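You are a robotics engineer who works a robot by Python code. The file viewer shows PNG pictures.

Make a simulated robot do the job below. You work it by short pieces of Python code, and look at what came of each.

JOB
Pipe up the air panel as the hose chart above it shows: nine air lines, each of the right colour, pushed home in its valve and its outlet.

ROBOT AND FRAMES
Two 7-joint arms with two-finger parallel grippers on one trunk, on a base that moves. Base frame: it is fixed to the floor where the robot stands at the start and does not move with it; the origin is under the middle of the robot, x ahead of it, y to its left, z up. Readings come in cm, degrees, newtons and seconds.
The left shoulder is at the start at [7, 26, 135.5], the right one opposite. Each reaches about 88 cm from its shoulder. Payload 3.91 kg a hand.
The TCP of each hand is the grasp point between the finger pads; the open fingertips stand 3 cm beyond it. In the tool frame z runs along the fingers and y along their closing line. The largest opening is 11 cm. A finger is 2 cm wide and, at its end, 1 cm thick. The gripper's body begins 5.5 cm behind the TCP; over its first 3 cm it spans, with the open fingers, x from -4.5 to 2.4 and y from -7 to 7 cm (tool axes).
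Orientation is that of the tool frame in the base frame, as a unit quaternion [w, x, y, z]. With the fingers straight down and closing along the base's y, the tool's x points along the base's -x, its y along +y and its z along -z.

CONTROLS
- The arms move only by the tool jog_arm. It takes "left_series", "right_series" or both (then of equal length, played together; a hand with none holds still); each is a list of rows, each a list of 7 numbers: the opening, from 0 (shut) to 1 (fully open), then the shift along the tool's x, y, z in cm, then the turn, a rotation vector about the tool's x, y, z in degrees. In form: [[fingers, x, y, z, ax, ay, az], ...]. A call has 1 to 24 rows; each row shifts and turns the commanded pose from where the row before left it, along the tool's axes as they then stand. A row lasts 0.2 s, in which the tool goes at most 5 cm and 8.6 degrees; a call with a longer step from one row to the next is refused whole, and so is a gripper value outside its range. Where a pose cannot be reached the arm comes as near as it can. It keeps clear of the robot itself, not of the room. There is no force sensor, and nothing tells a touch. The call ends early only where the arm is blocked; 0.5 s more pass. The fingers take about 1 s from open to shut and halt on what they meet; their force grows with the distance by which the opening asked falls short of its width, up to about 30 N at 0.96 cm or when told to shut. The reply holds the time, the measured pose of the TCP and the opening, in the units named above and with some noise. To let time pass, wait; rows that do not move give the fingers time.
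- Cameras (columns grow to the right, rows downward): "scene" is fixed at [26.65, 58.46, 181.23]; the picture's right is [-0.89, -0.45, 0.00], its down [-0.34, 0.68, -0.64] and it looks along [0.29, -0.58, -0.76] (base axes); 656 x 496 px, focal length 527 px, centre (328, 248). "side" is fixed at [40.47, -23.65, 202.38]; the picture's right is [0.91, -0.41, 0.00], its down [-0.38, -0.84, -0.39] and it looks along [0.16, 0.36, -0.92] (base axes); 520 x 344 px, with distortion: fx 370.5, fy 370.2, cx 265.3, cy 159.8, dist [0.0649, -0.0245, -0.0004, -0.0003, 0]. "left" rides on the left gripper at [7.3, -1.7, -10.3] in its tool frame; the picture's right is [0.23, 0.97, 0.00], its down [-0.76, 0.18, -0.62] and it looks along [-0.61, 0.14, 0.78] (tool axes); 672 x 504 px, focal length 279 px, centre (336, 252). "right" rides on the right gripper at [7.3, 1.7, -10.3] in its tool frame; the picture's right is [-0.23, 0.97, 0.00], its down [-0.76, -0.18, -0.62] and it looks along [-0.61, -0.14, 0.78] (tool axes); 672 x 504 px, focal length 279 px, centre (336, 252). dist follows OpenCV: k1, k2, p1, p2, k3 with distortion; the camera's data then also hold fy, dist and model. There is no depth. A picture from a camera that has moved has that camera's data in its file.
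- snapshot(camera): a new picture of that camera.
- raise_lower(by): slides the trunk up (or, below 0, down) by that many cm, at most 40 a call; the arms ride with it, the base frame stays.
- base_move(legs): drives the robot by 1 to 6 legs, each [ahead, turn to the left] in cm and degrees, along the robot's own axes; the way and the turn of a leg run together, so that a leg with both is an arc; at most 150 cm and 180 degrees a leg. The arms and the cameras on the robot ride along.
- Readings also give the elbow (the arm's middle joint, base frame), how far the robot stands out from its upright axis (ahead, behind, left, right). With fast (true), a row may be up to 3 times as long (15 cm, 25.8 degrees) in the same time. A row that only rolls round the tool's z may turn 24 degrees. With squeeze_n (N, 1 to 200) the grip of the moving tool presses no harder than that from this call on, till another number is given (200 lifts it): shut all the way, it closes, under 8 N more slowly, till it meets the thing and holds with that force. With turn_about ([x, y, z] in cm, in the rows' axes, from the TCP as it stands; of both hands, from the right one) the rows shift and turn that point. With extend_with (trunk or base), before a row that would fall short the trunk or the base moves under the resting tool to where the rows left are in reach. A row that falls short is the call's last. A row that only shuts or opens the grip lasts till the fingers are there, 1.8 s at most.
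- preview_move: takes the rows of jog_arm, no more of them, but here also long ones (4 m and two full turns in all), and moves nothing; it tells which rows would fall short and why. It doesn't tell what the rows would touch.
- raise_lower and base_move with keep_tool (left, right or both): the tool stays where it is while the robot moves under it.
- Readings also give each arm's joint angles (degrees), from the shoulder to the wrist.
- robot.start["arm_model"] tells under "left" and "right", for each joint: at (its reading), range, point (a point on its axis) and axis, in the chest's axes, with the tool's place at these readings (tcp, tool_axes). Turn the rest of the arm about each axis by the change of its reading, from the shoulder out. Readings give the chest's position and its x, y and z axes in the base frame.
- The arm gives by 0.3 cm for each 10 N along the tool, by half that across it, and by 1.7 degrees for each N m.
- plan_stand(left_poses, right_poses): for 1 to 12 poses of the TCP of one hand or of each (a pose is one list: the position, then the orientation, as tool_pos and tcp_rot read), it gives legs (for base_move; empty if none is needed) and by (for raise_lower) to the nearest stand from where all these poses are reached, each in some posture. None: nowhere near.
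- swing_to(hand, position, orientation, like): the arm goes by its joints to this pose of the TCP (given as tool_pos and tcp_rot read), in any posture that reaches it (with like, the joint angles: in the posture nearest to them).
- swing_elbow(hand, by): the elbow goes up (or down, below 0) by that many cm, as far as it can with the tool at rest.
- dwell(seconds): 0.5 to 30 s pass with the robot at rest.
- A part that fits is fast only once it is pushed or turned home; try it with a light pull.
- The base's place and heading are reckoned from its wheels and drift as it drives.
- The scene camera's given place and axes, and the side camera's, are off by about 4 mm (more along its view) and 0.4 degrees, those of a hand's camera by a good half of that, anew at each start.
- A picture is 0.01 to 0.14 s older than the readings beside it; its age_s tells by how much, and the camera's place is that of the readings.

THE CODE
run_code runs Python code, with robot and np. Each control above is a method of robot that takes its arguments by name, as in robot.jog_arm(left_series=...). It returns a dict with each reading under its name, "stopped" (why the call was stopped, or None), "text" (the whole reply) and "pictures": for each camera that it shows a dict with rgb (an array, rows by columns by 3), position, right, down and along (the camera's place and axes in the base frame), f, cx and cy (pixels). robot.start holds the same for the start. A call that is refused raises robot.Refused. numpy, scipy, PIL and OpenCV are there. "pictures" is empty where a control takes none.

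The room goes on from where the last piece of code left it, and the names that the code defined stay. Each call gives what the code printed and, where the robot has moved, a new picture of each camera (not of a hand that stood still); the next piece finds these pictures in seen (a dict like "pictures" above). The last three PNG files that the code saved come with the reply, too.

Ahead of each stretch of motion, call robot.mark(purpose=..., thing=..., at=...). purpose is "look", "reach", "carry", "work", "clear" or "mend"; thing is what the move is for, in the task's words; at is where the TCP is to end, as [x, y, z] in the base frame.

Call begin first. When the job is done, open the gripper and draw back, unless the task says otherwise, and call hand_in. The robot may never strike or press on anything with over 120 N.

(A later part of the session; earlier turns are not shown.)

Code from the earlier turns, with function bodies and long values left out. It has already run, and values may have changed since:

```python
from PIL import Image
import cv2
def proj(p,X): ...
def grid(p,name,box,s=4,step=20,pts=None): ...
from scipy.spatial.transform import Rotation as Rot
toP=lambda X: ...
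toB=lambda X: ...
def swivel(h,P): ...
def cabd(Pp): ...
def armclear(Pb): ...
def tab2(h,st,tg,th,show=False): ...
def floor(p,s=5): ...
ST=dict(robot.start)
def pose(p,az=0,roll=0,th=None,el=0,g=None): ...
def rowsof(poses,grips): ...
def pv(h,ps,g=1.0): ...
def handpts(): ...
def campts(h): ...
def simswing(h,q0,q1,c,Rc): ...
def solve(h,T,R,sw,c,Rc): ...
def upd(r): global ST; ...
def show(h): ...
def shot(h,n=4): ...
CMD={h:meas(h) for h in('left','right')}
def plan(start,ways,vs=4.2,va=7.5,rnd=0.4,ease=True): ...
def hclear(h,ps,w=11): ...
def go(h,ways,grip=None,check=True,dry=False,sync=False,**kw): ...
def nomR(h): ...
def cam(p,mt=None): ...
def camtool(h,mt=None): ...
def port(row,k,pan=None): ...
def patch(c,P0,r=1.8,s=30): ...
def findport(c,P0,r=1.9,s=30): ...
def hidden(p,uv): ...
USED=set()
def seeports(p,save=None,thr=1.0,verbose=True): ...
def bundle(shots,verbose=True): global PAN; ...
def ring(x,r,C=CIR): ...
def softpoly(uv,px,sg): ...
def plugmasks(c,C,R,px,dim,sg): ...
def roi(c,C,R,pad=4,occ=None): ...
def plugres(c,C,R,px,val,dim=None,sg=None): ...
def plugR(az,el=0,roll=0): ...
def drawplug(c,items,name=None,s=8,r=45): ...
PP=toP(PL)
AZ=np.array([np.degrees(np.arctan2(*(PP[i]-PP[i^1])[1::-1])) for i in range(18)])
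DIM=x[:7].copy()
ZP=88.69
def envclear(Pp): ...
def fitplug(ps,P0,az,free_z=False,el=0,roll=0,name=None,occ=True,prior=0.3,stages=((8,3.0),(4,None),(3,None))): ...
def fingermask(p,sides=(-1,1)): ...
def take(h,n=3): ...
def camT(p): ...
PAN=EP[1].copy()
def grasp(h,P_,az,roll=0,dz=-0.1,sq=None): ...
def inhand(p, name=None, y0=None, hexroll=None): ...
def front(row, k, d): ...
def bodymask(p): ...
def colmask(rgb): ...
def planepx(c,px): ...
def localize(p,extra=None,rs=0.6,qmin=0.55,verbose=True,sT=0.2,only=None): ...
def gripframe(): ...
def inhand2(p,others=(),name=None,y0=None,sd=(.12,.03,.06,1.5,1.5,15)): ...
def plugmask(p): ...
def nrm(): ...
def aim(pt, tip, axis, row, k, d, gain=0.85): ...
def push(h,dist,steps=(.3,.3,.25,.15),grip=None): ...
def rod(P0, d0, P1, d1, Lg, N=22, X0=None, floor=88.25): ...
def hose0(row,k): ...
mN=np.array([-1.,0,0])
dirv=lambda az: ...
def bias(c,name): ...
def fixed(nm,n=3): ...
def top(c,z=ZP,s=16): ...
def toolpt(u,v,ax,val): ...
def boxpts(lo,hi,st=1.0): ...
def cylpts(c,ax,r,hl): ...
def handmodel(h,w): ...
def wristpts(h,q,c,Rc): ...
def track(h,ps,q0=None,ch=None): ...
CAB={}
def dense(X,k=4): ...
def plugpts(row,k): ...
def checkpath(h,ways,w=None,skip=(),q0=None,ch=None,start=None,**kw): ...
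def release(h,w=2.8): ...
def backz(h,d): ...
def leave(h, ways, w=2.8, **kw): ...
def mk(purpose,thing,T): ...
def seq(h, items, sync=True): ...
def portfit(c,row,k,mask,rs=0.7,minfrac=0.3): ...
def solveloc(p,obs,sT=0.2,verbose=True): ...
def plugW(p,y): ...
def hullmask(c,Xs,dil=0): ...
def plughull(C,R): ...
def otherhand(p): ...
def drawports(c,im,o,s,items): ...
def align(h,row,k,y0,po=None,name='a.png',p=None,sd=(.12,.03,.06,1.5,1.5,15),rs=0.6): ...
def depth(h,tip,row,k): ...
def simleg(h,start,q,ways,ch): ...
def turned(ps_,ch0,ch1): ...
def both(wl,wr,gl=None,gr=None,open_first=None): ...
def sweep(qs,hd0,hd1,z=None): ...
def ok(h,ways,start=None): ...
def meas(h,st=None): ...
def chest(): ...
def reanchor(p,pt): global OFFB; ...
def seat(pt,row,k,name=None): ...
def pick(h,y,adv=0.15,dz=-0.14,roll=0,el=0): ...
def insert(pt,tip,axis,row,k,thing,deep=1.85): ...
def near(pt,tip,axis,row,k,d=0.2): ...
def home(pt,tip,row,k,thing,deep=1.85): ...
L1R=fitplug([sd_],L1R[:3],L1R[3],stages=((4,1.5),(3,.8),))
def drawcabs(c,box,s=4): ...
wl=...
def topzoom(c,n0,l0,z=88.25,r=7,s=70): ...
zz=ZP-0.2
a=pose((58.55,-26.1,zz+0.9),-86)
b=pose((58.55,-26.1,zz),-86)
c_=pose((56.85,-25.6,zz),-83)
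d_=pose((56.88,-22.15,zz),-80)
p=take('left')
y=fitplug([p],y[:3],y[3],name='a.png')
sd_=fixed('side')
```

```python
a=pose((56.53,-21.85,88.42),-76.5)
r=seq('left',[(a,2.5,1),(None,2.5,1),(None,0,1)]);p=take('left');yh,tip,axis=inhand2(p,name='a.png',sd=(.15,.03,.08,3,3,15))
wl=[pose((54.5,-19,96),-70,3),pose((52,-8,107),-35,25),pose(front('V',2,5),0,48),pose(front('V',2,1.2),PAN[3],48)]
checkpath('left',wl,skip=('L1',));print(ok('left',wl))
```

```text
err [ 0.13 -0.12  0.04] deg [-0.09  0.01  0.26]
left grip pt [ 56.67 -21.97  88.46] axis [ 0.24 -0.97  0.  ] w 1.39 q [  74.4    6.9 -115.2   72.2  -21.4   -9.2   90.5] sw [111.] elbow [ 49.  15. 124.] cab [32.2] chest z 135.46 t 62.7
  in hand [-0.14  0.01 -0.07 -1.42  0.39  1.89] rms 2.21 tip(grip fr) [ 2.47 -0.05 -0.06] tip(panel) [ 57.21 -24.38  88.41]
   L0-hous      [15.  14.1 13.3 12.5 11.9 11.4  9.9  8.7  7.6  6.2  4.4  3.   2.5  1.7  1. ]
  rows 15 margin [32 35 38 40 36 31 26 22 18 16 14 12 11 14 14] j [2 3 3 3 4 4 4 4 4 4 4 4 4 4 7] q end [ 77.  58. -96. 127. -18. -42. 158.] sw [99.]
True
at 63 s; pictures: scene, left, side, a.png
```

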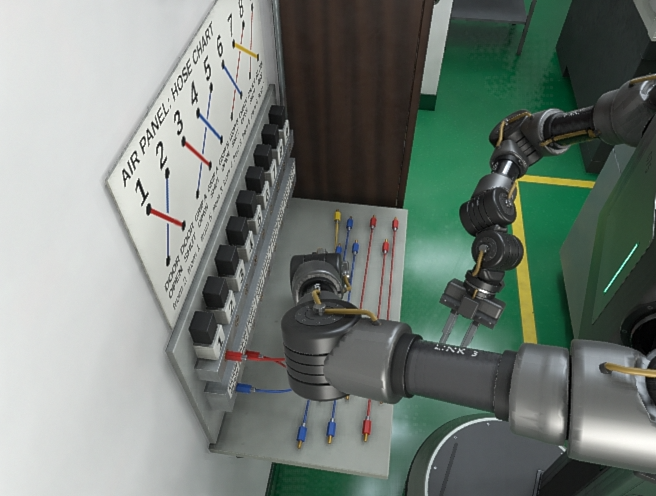

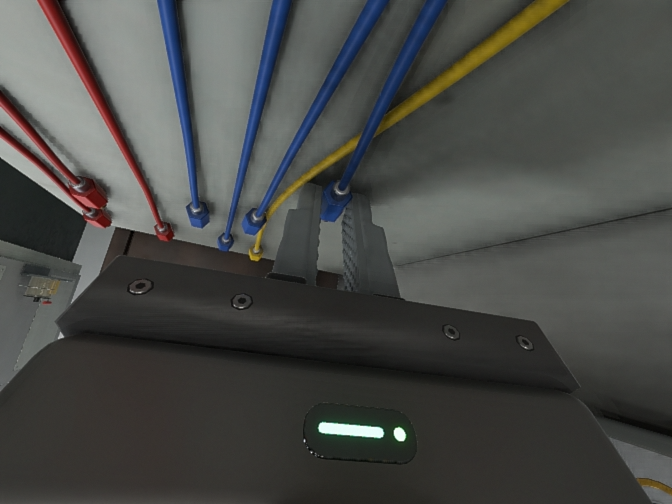

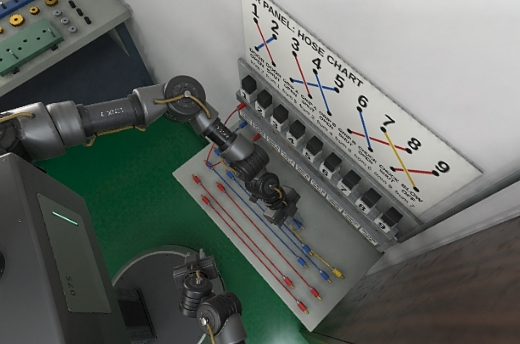

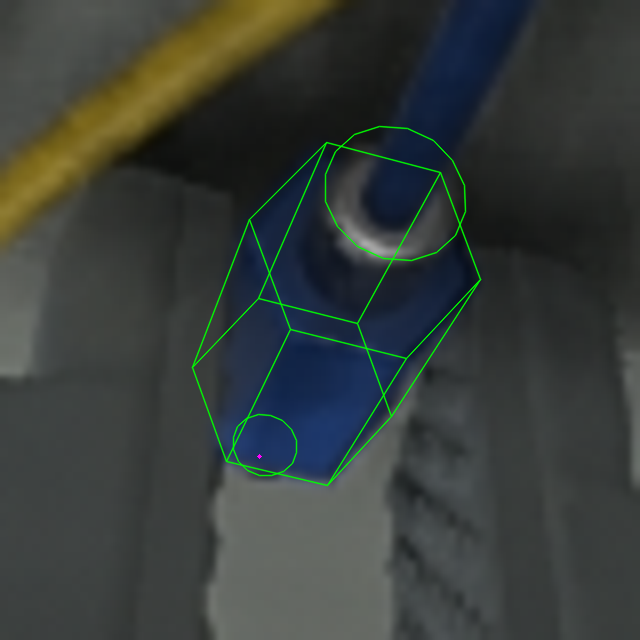

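```python
def carry(h,ways,row,k,roll,along=0,stand=1.1,dry=False,**kw):
    CMD[h]=meas(h);ps,_=plan(CMD[h],ways+[pose(front(row,k,stand+along+2.6),PAN[3],roll)],**kw);ps=ps[:-2]+ps[-1:] if False else ps
    ps+=[pose(front(row,k,stand+along+d),PAN[3],roll) for d in(1.3,0.45,0)]
    k_=int(np.ceil(len(ps)/24));sub=ps[::-1][::k_][::-1];t=robot.preview_move(**{h+'_series':rowsof([CMD[h]]+sub,[0.]*len(sub))})['text']
    if dry or 'every row' not in t: print(t);return None
    rows=rowsof([CMD[h]]+ps,[0.]*len(ps))
    for i in range(0,len(rows),24):
        r=upd(robot.jog_arm(**{h+'_series':rows[i:i+24]}));CMD[h]=ps[min(i+24,len(ps))-1];e=meas(h)[0]-CMD[h][0]
        if r.get('stopped') or np.linalg.norm(e)>1: print(r['text']);return None
    print('err',toP(e));show(h);return r
mk('carry','blue air line to valve 2',pose(front('V',2,-1.4),PAN[3],46)[0])
r=carry('left',[pose((54.5,-19,96),-70,3),pose((52,-8,107),-35,25)],'V',2,46,along=-.1)
pt,yh,tip,axis=align('left','V',2,[-.15,0,-.03,-1,0,0])
```

```text
err [ 0.24 -0.02  0.01]
left grip pt [ 61.37   5.06 109.94] axis [ 1.    0.01 -0.  ] w 1.38 q [ 80.4  57.1 -98.6 126.6 -22.5 -42.2 161.3] sw [100.] elbow [ 44.  46. 131.] cab [58.5] chest z 135.32 t 66.5
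  in hand [-0.1  -0.01 -0.06 -1.37 -0.42  2.47] rms 2.34 tip(grip fr) [ 2.51 -0.07 -0.08] tip(panel) [ 63.53   4.95 109.92]
  target port [-0.  0.] q0.92 v0.28
  left ['O4', 'V3', 'V4', 'V5', 'V2'] dT [-0.35 -0.02  0.  ] sd [0.05 0.02 0.02] dR [ 0.03  0.   -0.01] px 0.1
  tip - port [-1.23 -0.16 -0.02] axis [57.29 -0.91  0.43]
at 67 s; pictures: scene, left, side, a.png
```

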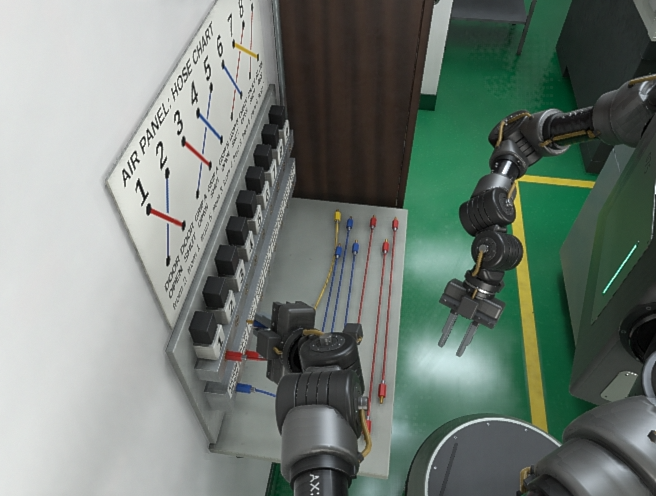

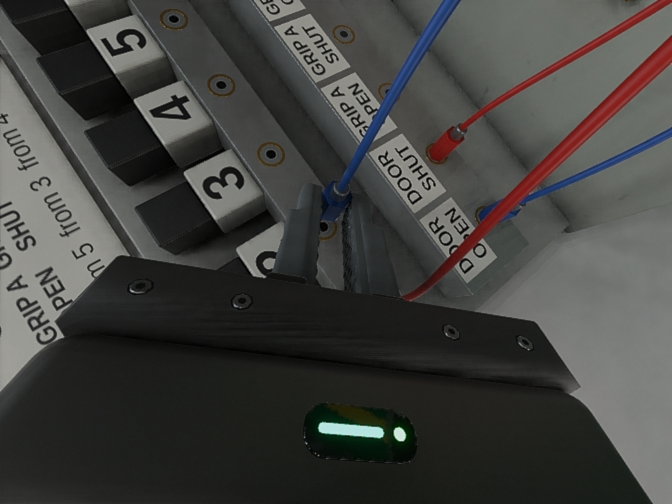

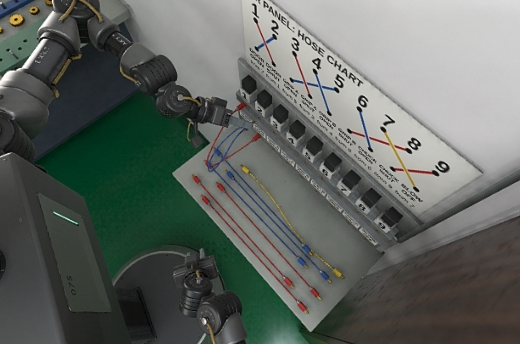

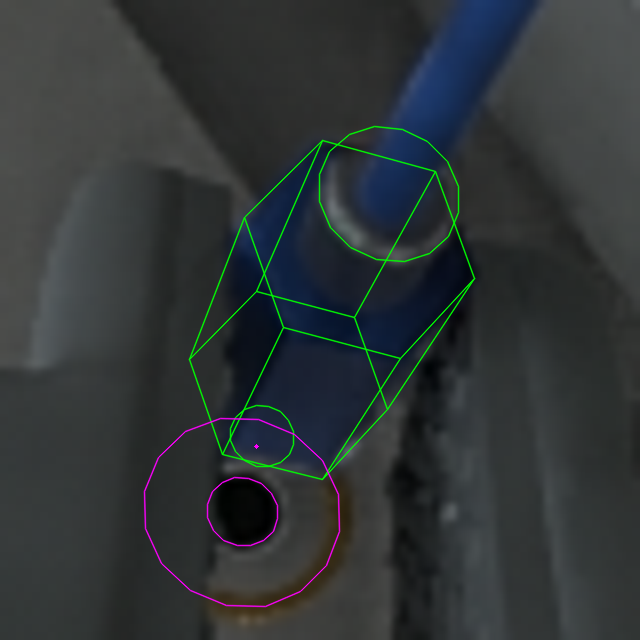

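```python
def home(pt,tip,row,k,thing,deep=2.2):
    h=pt['h'];n=nrm();e=pt['T']+pt['R']@tip-toB(port(row,k));d0=e@n;lat=e-d0*n;CMD[h]=meas(h);T,R=CMD[h];at=lambda d:(T-0.8*lat+(d-d0)*n,R)
    USED.add((row,k))
    seq(h,[(at(max(d0+.1,0.1)),0,1),(at(deep),0,3)])
    p2=depth(h,tip,row,k);d=toP(p2['T']+p2['R']@tip)-port(row,k)
    if d[0]<1.24: print('  NOT HOME');return p2
    T0=meas(h)[0];push(h,-(deep-d[0]+0.3),steps=(.6,.4));p3=depth(h,tip,row,k);mv=(p3['T']-p2['T'])@n
    print('  under the pull the hand moved %.2f (camera) %.2f (reading)'%(mv,(meas(h)[0]-T0)@n),'HELD' if mv>-0.15 else 'LOOSE');return p3
def finish(pt,yh,tip,axis,row,k,thing,deep=2.2):
    h=pt['h'];mk('work',thing,aim(pt,tip,axis,row,k,-1.35)[0])
    for i in range(2):
        near(pt,tip,axis,row,k,0.25-0.08*i);pt,y2,tip,axis=align(h,row,k,yh,name='b.png');e=toP(pt['T']+pt['R']@tip)-port(row,k)
        if np.hypot(*e[1:])<0.13: break
    else: print('NOT ALIGNED');return pt,tip
    p3=home(pt,tip,row,k,thing,deep);inhand2(p3,y0=yh,name='a.png');return p3,tip
p3,tip=finish(pt,yh,tip,axis,'V',2,'blue air line into valve 2')
sd_=fixed('side');Image.fromarray(top(sd_)).save('c.png')
```

```text
err [-0.03  0.16 -0.09] deg [ 0.   -0.31 -0.18]
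left grip pt [ 62.31   5.33 109.9 ] axis [ 1.    0.02 -0.  ] w 1.38 q [ 80.6  56.7 -98.3 125.2 -22.9 -42.  161.9] sw [100.] elbow [ 44.  46. 131.] cab [58.4] chest z 135.32 t 67.3
  in hand [-0.05 -0.   -0.08 -1.33 -0.37  2.38] rms 2.33 tip(grip fr) [ 2.55 -0.06 -0.1 ] tip(panel) [ 64.55   5.1  109.87]
  target port [-0.    0.01] q0.87 v0.17
  left ['O4', 'V3', 'V4', 'V2'] dT [-0.32 -0.17 -0.  ] sd [0.05 0.02 0.02] dR [ 0.06  0.   -0.  ] px 0.13
  tip - port [-0.2  -0.01 -0.08] axis [57.3   0.03  0.45]
err [-0.63 -0.19  0.07] deg [ 0.14  0.69 -0.31]
left grip pt [ 64.05   5.17 110.  ] axis [ 1.    0.02 -0.02] w 1.38 q [ 80.9  55.8 -98.7 120.6 -22.3 -37.8 160.9] sw [101.] elbow [ 44.  45. 132.] cab [58.4] chest z 135.99 t 68.5
  ports ['V3', 'V4'] tip - port (as gripped) [ 1.66 -0.08 -0.03]
err [ 0.17 -0.22  0.03] deg [0.02 0.24 0.29]
left grip pt [ 64.05   5.14 109.98] axis [ 1.    0.03 -0.01] w 1.38 q [ 80.5  56.  -98.5 121.7 -21.9 -39.7 160.8] sw [100.] elbow [ 44.  45. 132.] cab [58.4] chest z 135.93 t 69.2
  ports ['V3', 'V4'] tip - port (as gripped) [ 1.68 -0.08 -0.03]
  under the pull the hand moved -0.01 (camera) -0.03 (reading) HELD
  in hand [-0.05 -0.01 -0.07 -0.83 -0.41  2.54] rms 2.43 tip(grip fr) [ 2.55 -0.05 -0.09] tip(panel) [ 66.43   5.05 109.9 ]
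at 69 s; pictures: scene, left, side, b.png, a.png, c.png
```

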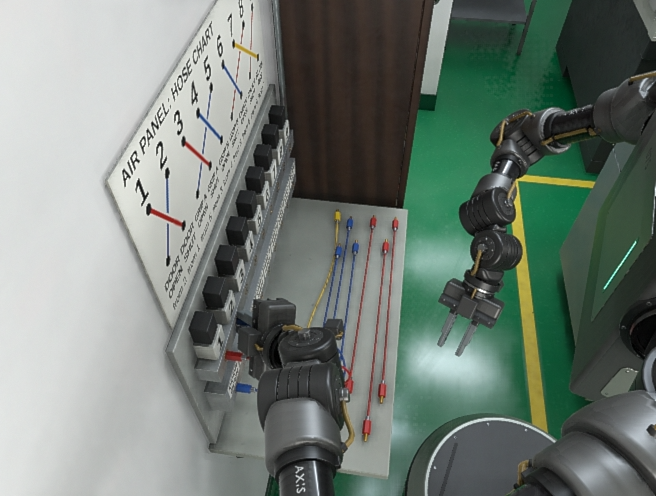

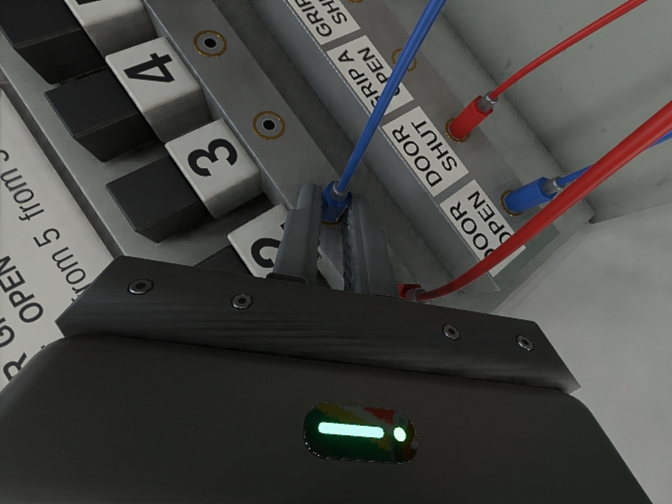

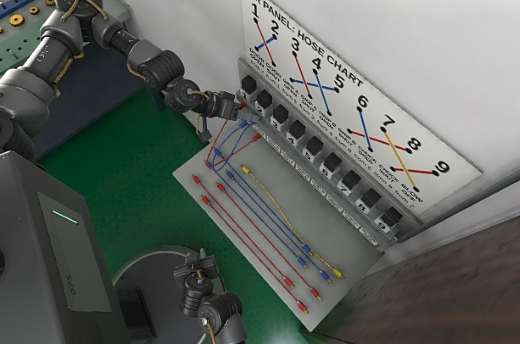

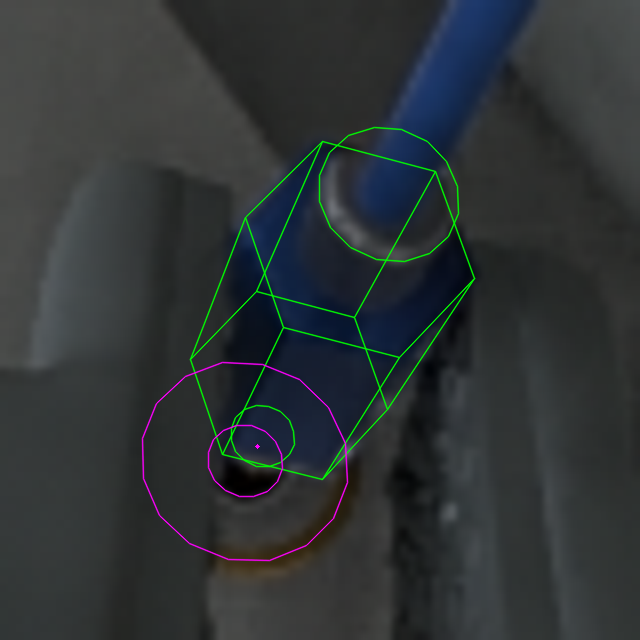

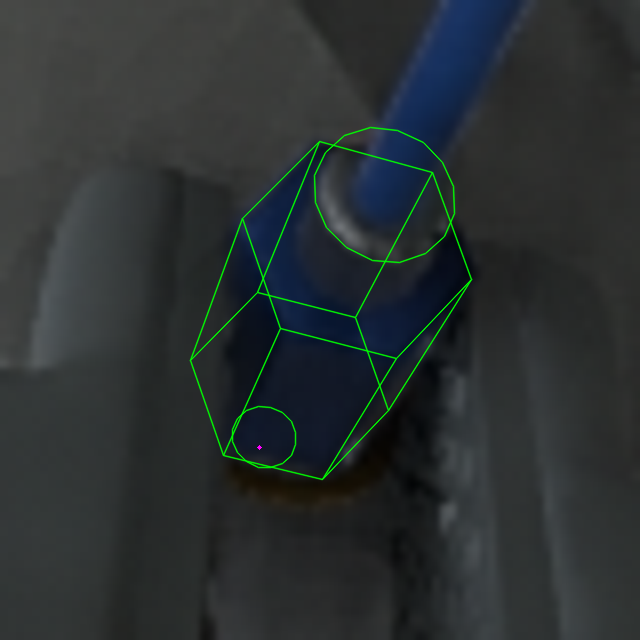

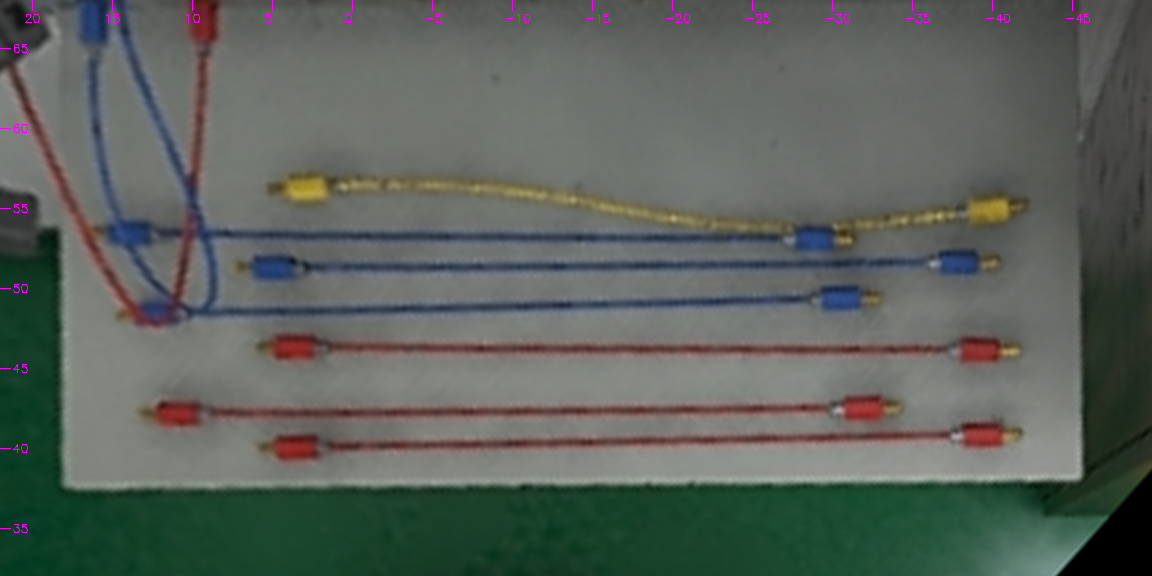

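```python
CAB['L1']=rod(hose0('O',1),mN,hose0('V',2),mN,11)
L2R=fitplug([sd_],[54.9,-39.8,ZP],-86,stages=((4,1.5),(3,.8)))
T,R=meas('left');wl=[(T-3*R[:,2]+toB([0,0,1.5]),R),pose((52,-6,114),-45,20)]
q0,s0=checkpath('left',wl,w=2.5,skip=(('V',2),));print(ok('left',wl))
ch0=chest()
for hd in(-28,-33,-38):
  for roll in(15,30,45):
    ch=(ch0[0],Rot.from_euler('z',hd+18,degrees=True).as_matrix());s=turned(s0,ch0,ch);q=q0;out=[]
    for P_,k in((L2R,9),([53.2,-28.8,ZP,-90],7),([46.1,-39.1,ZP,-90],8),([40.8,-39.2,ZP,-90],6)):
        s,q,txt=simleg('left',s,q,[pose(np.array(P_[:3])+[-1,2,9],P_[3]+5),pose(P_[:3],P_[3])],ch);out.append(txt)
        s,q,txt=simleg('left',s,q,[pose(np.array(P_[:3])+[0,0,5],P_[3]+5),pose(front('O',k,8)+[0,0,0],-40,roll/2),pose(front('O',k,3.5),0,roll),pose(front('O',k,-2),0,roll),pose(front('O',k,3)+[0,1,5],-10,roll)],ch);out.append(txt)
    print(hd,roll,' | '.join(out))
```

```text
plug [ 54.91 -39.72  88.69 -82.89   0.     0.  ] rms 2.4
   env-fing     [ 0.9  2.6  3.8  5.   6.2  7.5  8.7 10.  10.6]
   L1-fing      [1.5 2.  1.5 2.3 3.6 5.1 6.4 8.  8.8]
  rows 9 margin [ 8  7 10 13 15 15 16 17 17] j [7 7 7 7 4 4 4 4 4] q end [  98.   38. -100.  127.  -46.  -21.  149.] sw [106.]
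True
-28 15 18(j2) c6 sw114 d11 | 7(j2) c8 sw95 d17 | 10(j7) c5 sw109 d9 | 0(j7) ERR c6 sw76 d15 | 0(j5) c8 sw92 d10 | 4(j5) c9 sw69 d11 | 6(j5) c9 sw84 d10 | 0(j5) ERR c6 sw78 d13
-28 30 18(j2) c6 sw114 d11 | 11(j7) c8 sw84 d11 | 13(j7) c5 sw110 d9 | 1(j7) c6 sw82 d10 | 2(j7) c7 sw120 d13 | 0(j7) c8 sw89 d9 | 1(j7) c8 sw129 d10 | 0(j7) c6 sw78 d20
-28 45 18(j2) c6 sw114 d11 | 19(j7) c8 sw80 d9 | 21(j7) c5 sw111 d9 | 14(j7) c6 sw86 d8 | 18(j7) c6 sw110 d9 | 15(j7) c7 sw83 d8 | 18(j7) c7 sw108 d8 | 16(j7) c6 sw91 d8
-33 15 21(j4) c5 sw112 d10 | 3(j7) c7 sw90 d14 | 4(j7) c5 sw109 d10 | 0(j7) ERR c5 sw7 d34 | 0(j5) c8 sw47 d13 | 22(j6) c9 sw29 d9 | 10(j5) c10 sw30 d13 | 2(j5) c7 sw-8 d27
-33 30 21(j4) c5 sw112 d10 | 7(j7) c7 sw83 d10 | 9(j7) c5 sw110 d9 | 0(j7) c4 sw73 d12 | 1(j7) c5 sw115 d17 | 0(j7) c6 sw82 d8 | 0(j7) c6 sw126 d12 | 0(j7) c4 sw65 d24
-33 45 21(j4) c5 sw112 d10 | 15(j7) c7 sw81 d8 | 17(j7) c4 sw111 d8 | 12(j7) c4 sw88 d8 | 16(j7) c4 sw109 d9 | 12(j7) c5 sw85 d8 | 15(j7) c5 sw108 d8 | 15(j7) c4 sw93 d8
-38 15 21(j4) c3 sw111 d9 | 0(j7) c6 sw82 d11 | 0(j7) c3 sw115 d11 | 0(j7) ERR c4 sw-1 d40 | 0(j5) c8 sw22 d18 | 20(j6) c10 sw28 d9 | 2(j2) c9 sw4 d10 | 7(j2) c8 sw8 d16
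-38 30 21(j4) c3 sw111 d9 | 3(j7) c6 sw81 d9 | 4(j7) c3 sw112 d9 | 0(j7) c3 sw61 d19 | 3(j5) c4 sw75 d14 | 16(j5) c5 sw46 d14 | 17(j5) c7 sw66 d13 | 0(j5) ERR c5 sw63 d19
-38 45 21(j4) c3 sw111 d9 | 12(j7) c5 sw83 d8 | 14(j7) c3 sw111 d8 | 10(j7) c3 sw91 d9 | 14(j7) c3 sw109 d8 | 9(j7) c3 sw87 d8 | 12(j7) c3 sw108 d8 | 17(j7) c3 sw96 d9
at 69 s; pictures: scene, side
```

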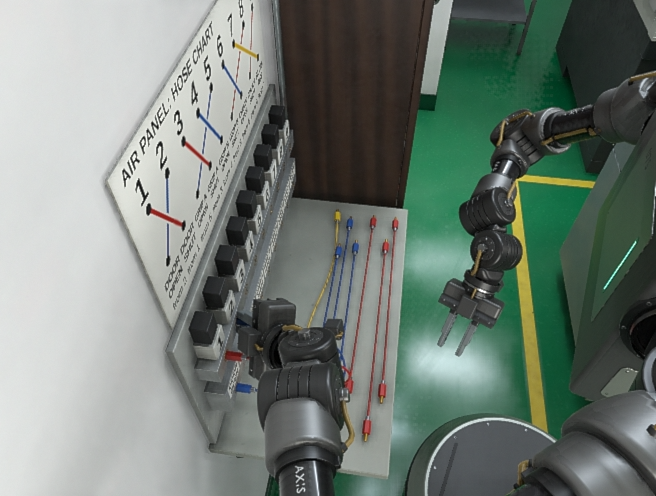

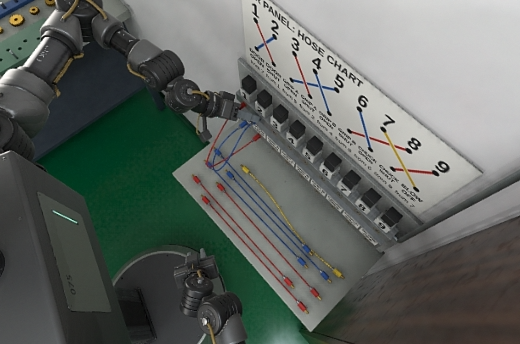

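```python
mk('clear','blue air line, valve 2',wl[-1][0])
r=leave('left',wl,2.6)
sweep({'left':ST['left_joint angles'],'right':ST['right_joint angles']},-15,-28)
mk('reach','yellow air line, right plug',pose(L2R[:3],L2R[3])[0])
r=upd(robot.base_move(legs=[[0,-13]]));print(ST['robot x, y, heading']);show('left');show('right')
EPN=3;pl=take('left');pq=localize(pl,sT=.5);reanchor(pl,pq)
wl=[pose(L2R[:3]+[-.5,3,10],L2R[3]+8,5),pose(L2R[:3]+[0,0,2.2],L2R[3])]
checkpath('left',wl,w=2.6);print(ok('left',wl))
```

```text
err [ 0.   -0.08 -0.08]
left grip pt [ 52.02  -6.07 113.92] axis [ 0.71 -0.7  -0.  ] w 2.56 q [ 97.1  37.7 -99.1 126.3 -46.8 -21.6 149.7] sw [106.] elbow [ 50.  35. 139.] cab [48.5] chest z 135.94 t 72.3
  sweep ['left', 'right'] [[8.7, 9.2, 9.7, 9.9, 9.1, 8.2, 7.4, 6.6], [7.7, 7.9, 8.2, 8.6, 9.0, 9.3, 9.8, 10.2]]
[0.21, -0.54, -10.7]
left grip pt [ 49.27 -17.6  113.95] axis [ 0.53 -0.85  0.  ] w 2.56 q [ 96.9  37.9 -99.  126.2 -46.5 -21.2 148.9] sw [106.] elbow [ 56.  23. 139.] cab [38.] chest z 135.94 t 73.7
right grip pt [ 25.45 -13.39  88.33] axis [ 0.62  0.78 -0.01] w 2.74 q [ 39.7  30.9 -88.9 123.9 -38.4 -44.4  62. ] sw [71.] elbow [  5. -51. 110.] cab [21.2] chest z 135.94 t 73.7
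  O4 [-0.14 -0.01] q0.89 v1.00;  O5 [-0.12 -0.03] q0.89 v1.00;  O6 [-0.12 -0.06] q0.91 v1.00;  O7 [-0.14 -0.08] q0.70 v1.00;  O8 [-0.18 -0.1 ] q0.77 v1.00;  V4 [-0.12 -0.04] q0.90 v1.00;  V5 [-0.09 -0.05] q0.88 v1.00;  V6 [-0.09 -0.06] q0.86 v1.00;  V9 [-0.18 -0.08] q0.56 v1.00;
  left dT [-0.08  0.05  0.06] sd [0.04 0.03 0.03] dR [ 0.09 -0.07  0.25] px 0.24
OFF [0.12 0.44 0.  ]
  rows 9 margin [22 29 37 44 38 33 28 23 20] j [4 4 4 2 2 2 2 2 2] q end [  75.   -3. -114.   52.  -25.   -1.   94.] sw [115.]
True
at 74 s; pictures: scene, right, left, side
```

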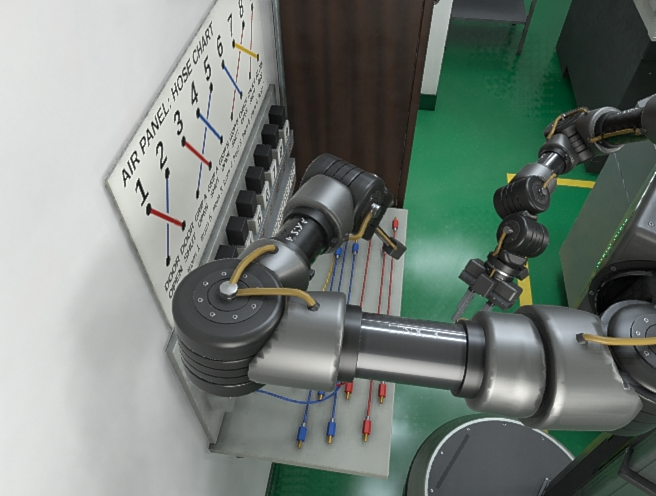

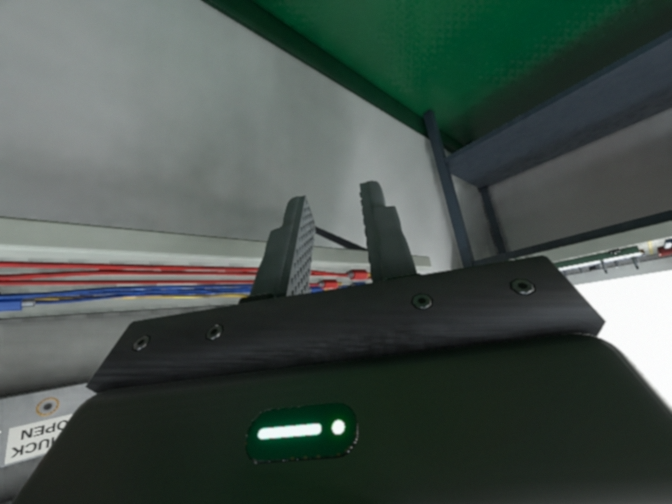

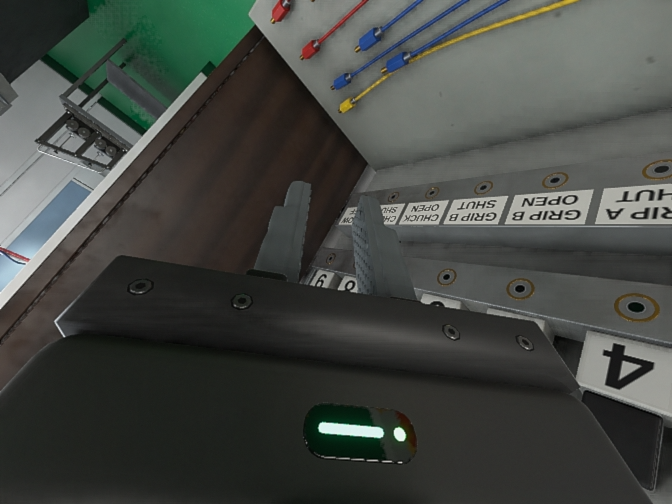

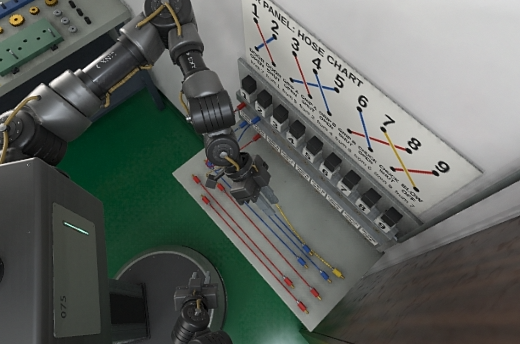

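```python
r=go('left',wl,sync=True)
p=take('left');y=fitplug([p],L2R[:3],L2R[3],name='a.png');yf=fitplug([p],y[:3],y[3],free_z=True,prior=2,stages=((4,None),(3,None)))
sd_=fixed('side');print(L2R)
Image.fromarray(topzoom(cam(p),54,-39)).save('b.png')
```

```text
err [-0.09 -0.11 -0.09] deg [ 0.09 -0.38 -0.1 ]
left grip pt [ 54.84 -39.82  90.8 ] axis [ 0.12 -0.99 -0.  ] w 2.56 q [  74.6   -2.6 -112.8   52.2  -25.3   -1.9   93.1] sw [114.] elbow [ 48.  -2. 125.] cab [14.5] chest z 136.03 t 75.9
plug [ 54.96 -39.27  88.69 -83.34   0.     0.  ] rms 4.81
plug [ 55.15 -40.09  88.2  -84.18   2.46   0.2 ] rms 3.83
[ 54.91 -39.72  88.69 -82.89   0.     0.  ]
at 76 s; pictures: scene, left, side, a.png, b.png
```

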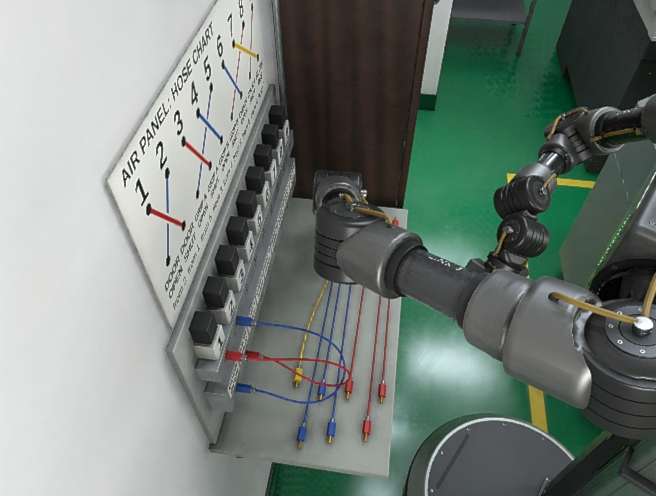

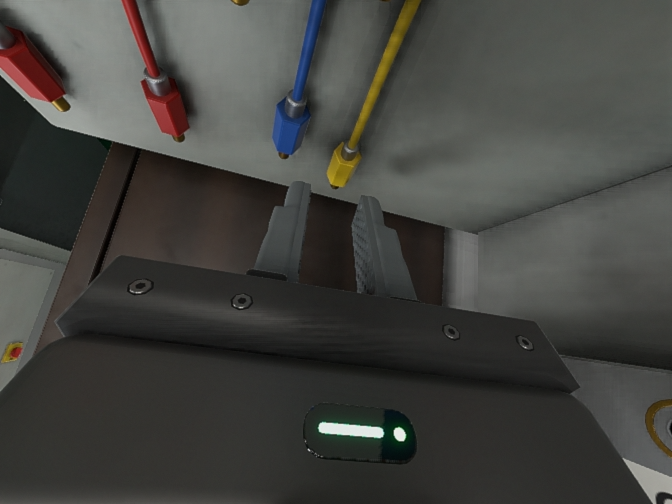

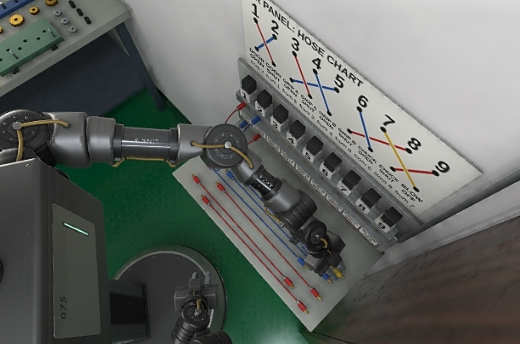

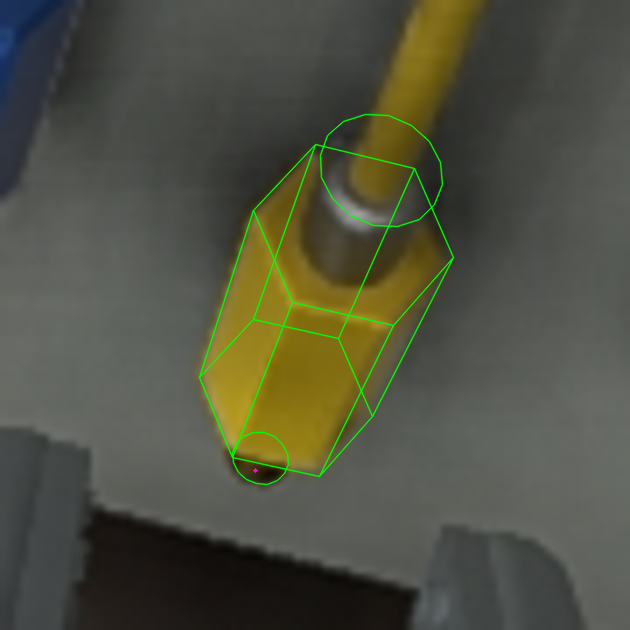

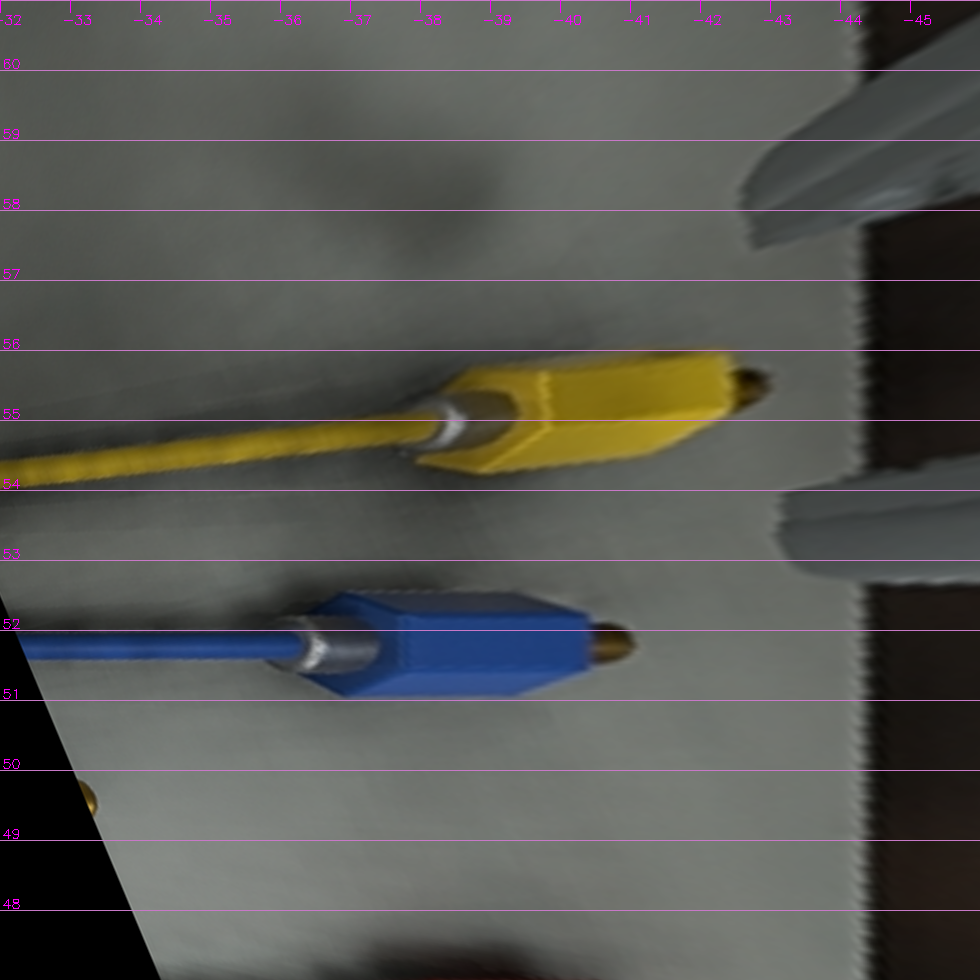

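```python
def fuse(p,y,ys,wt=0.85):
    o=toP(cam(p)['position']);d=y[:3]-o;d/=np.linalg.norm(d);a=dirv(y[3]);t=((np.array(ys[:3])-y[:3])@a)/(d@a)*wt;t=np.clip(t,-.4,.7)
    z=y.copy();z[:3]=y[:3]+t*d;print('fused',z);return z
yz=fuse(p,y,L2R)
yh=pick('left',yz,adv=0.0,dz=-0.12)
wl=[pose((54.5,-39,94),-78,5),pose((54,-37,98.5),-40,22)]
checkpath('left',wl+[pose(front('O',9,3.7),0,42),pose(front('O',9,-1.4),0,42)]);print(ok('left',wl+[pose(front('O',9,3.7),0,42),pose(front('O',9,-2.2),0,42)]))
```

```text
fused [ 55.06 -39.63  88.46 -83.34   0.     0.  ]
err [0.16 0.14 0.17] deg [-0.02  0.04  0.03]
left grip pt [ 55.21 -39.5   88.51] axis [ 0.12 -0.99  0.  ] w 1.35 q [  71.7   -3.6 -113.4   47.1  -23.3    0.7   90.4] sw [114.] elbow [ 47.  -2. 123.] cab [14.9] chest z 136.02 t 77.5
  in hand [ 0.2  -0.01 -0.07 -1.17  1.4   0.98] rms 3.21 tip(grip fr) [ 2.8  -0.06 -0.  ] tip(panel) [ 55.48 -42.29  88.51]
   env-fing     [2.1 5.4 6.2 6.9 7.6 8.3 8.8 8.6 8.2 7.5 6.9 6.3 5.7 2.2 0.3]
  rows 15 margin [22 25 27 28 30 30 31 31 30 27 24 21 19 19 20] j [2 2 2 2 2 2 2 2 7 7 7 7 7 7 7] q end [ 65.   4. -87.  65. -19. -50. 152.] sw [82.]
True
at 78 s; pictures: scene, left, side, a.png
```

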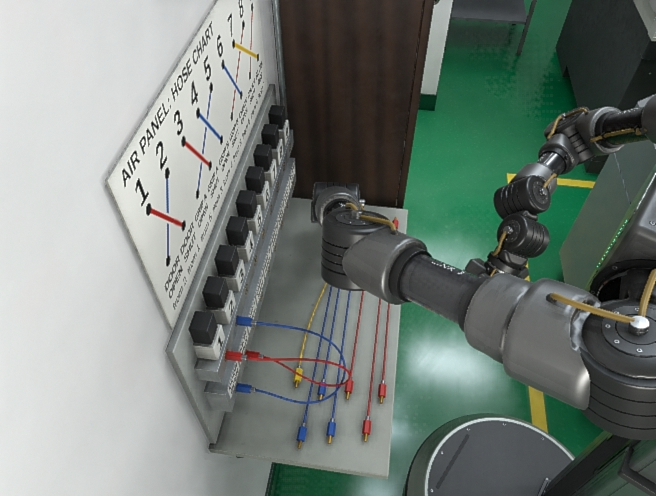

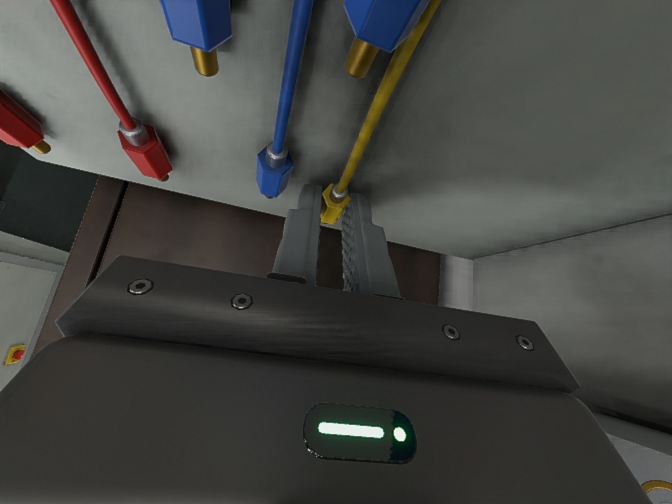

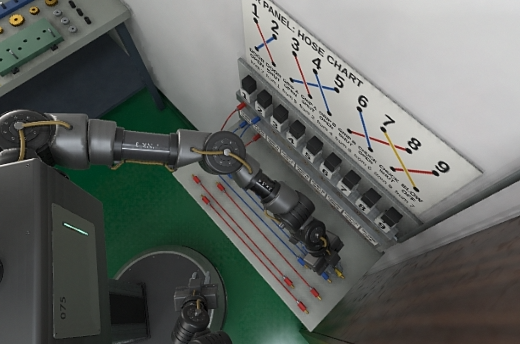

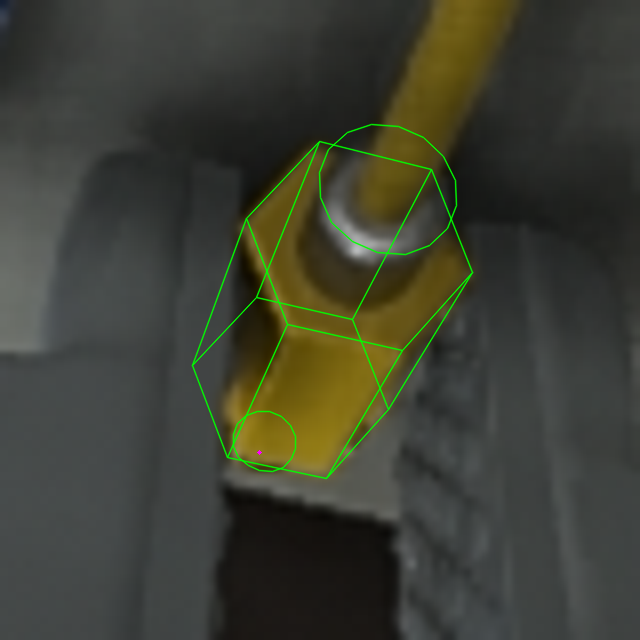

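```python
import inspect, time
show('left');show('right')
p=take('left');sc=fixed('scene');sd=fixed('side')
Image.fromarray(p['rgb'].astype(np.uint8)).save('a.png')
Image.fromarray(cv2.resize(sc['rgb'].astype(np.uint8),None,fx=1.6,fy=1.6,interpolation=cv2.INTER_CUBIC)).save('b.png')
Image.fromarray(top(sd).astype(np.uint8)).save('c.png')
```

```text
left grip pt [ 55.21 -39.5   88.51] axis [ 0.12 -0.99  0.  ] w 1.35 q [  71.7   -3.6 -113.4   47.1  -23.3    0.7   90.4] sw [114.] elbow [ 47.  -2. 123.] cab [14.9] chest z 136.02 t 77.5
right grip pt [ 25.19 -13.36  88.1 ] axis [ 0.62  0.78 -0.01] w 2.74 q [ 39.6  30.9 -88.9 123.9 -38.4 -44.4  62. ] sw [71.] elbow [  5. -51. 110.] cab [21.3] chest z 136.02 t 77.5
at 78 s; pictures: a.png, b.png, c.png
```

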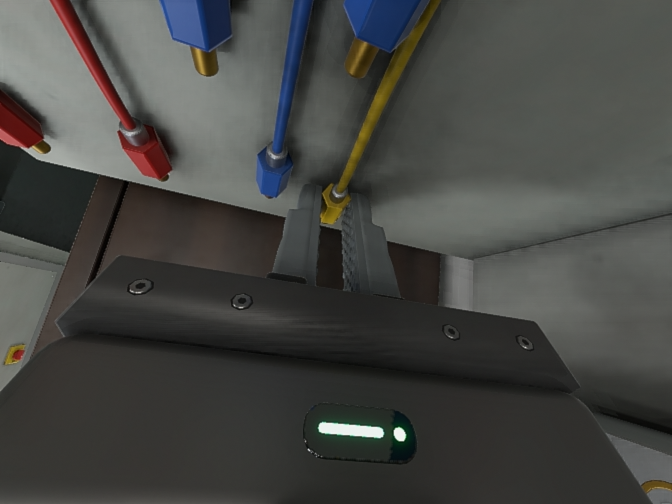

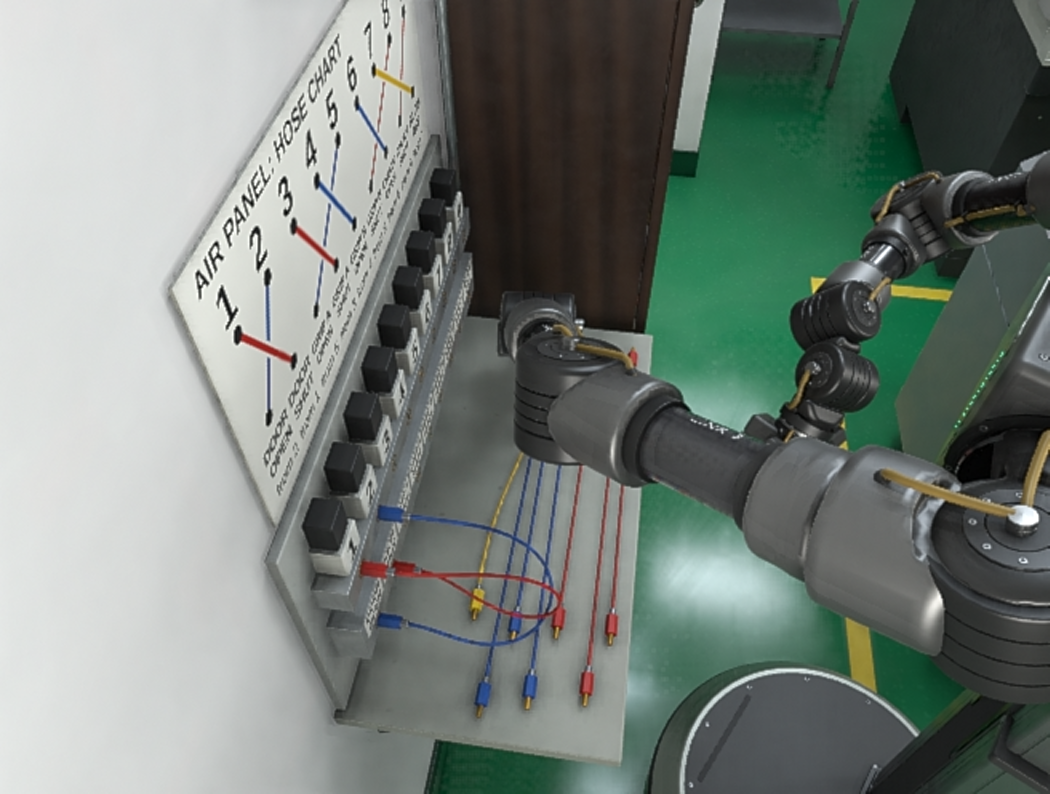

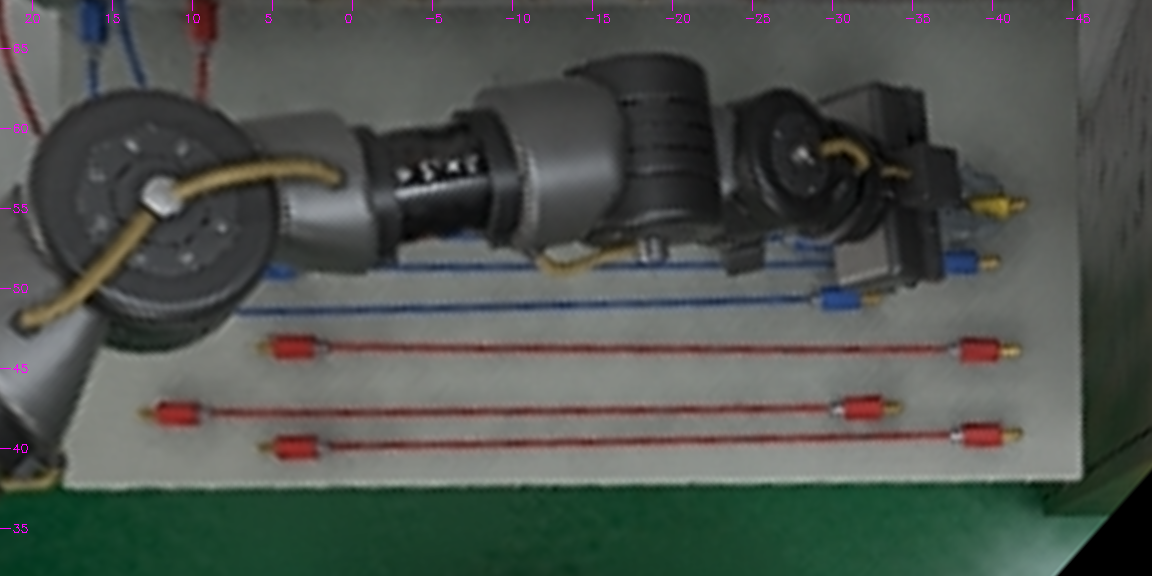

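```python
mk('carry','yellow air line to outlet BLOW OFF',pose(front('O',9,1.3),PAN[3],42)[0])
r=carry('left',[pose((54.5,-39,94),-78,5),pose((54,-37,98.5),-40,22)],'O',9,42,along=.2)
if r is not None:
    pt,yh,tip,axis=align('left','O',9,[.15,0,-.04,-1,0,0])
```

```text
err [-0.08 -0.02 -0.17]
left grip pt [ 61.2  -38.17  98.81] axis [ 1.    0.01 -0.01] w 1.35 q [ 60.1   3.7 -80.7  69.4 -15.9 -56.6 144.4] sw [72.] elbow [ 48.   3. 118.] cab [14.2] chest z 136.05 t 81.2
no ports
  in hand [ 0.2  -0.07 -0.03 -4.2   0.64 -4.72] rms 4.11 tip(grip fr) [ 2.8  -0.26 -0.  ] tip(panel) [ 64.01 -38.33  98.97]
  target port [-0.01 -0.1 ] q0.91 v0.26
  left ['O9'] dT [0.03 0.01 0.09] sd [0.19 0.04 0.06] dR [ 0.   -0.01  0.  ] px 0.01
  tip - port [-1.15 -0.2   0.07] axis [57.19 -1.91  3.  ]
at 81 s; pictures: scene, left, side, a.png
```

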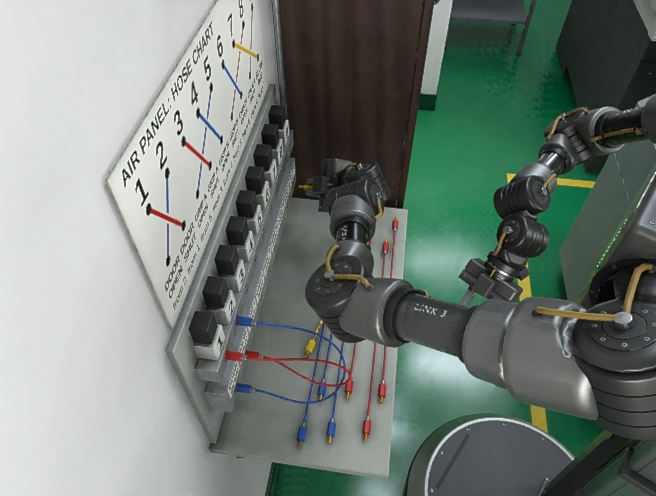

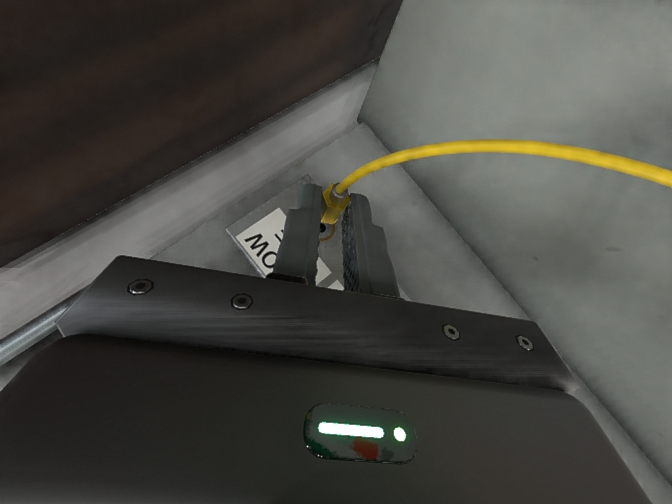

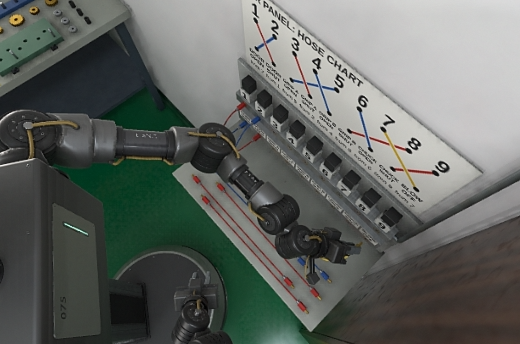

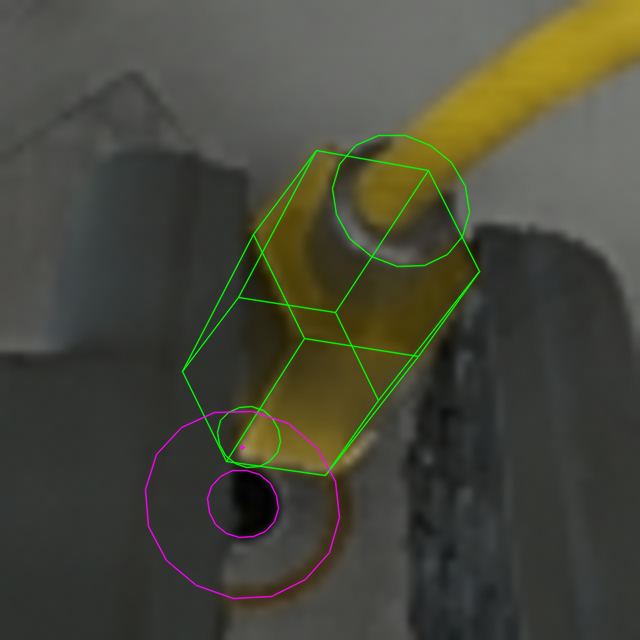

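```python
print(DIM)
p=take('left',5)
im=cv2.resize(p['rgb'][170:260,290:380].astype(np.float32),None,fx=10,fy=10,interpolation=cv2.INTER_CUBIC)
im=(np.clip(im/255,0,1)**0.6*255).astype(np.uint8)
Image.fromarray(im).save('a.png')
```

```text
[2.43 0.74 1.39 0.25 0.78 0.43 0.19]
at 81 s; pictures: a.png
```

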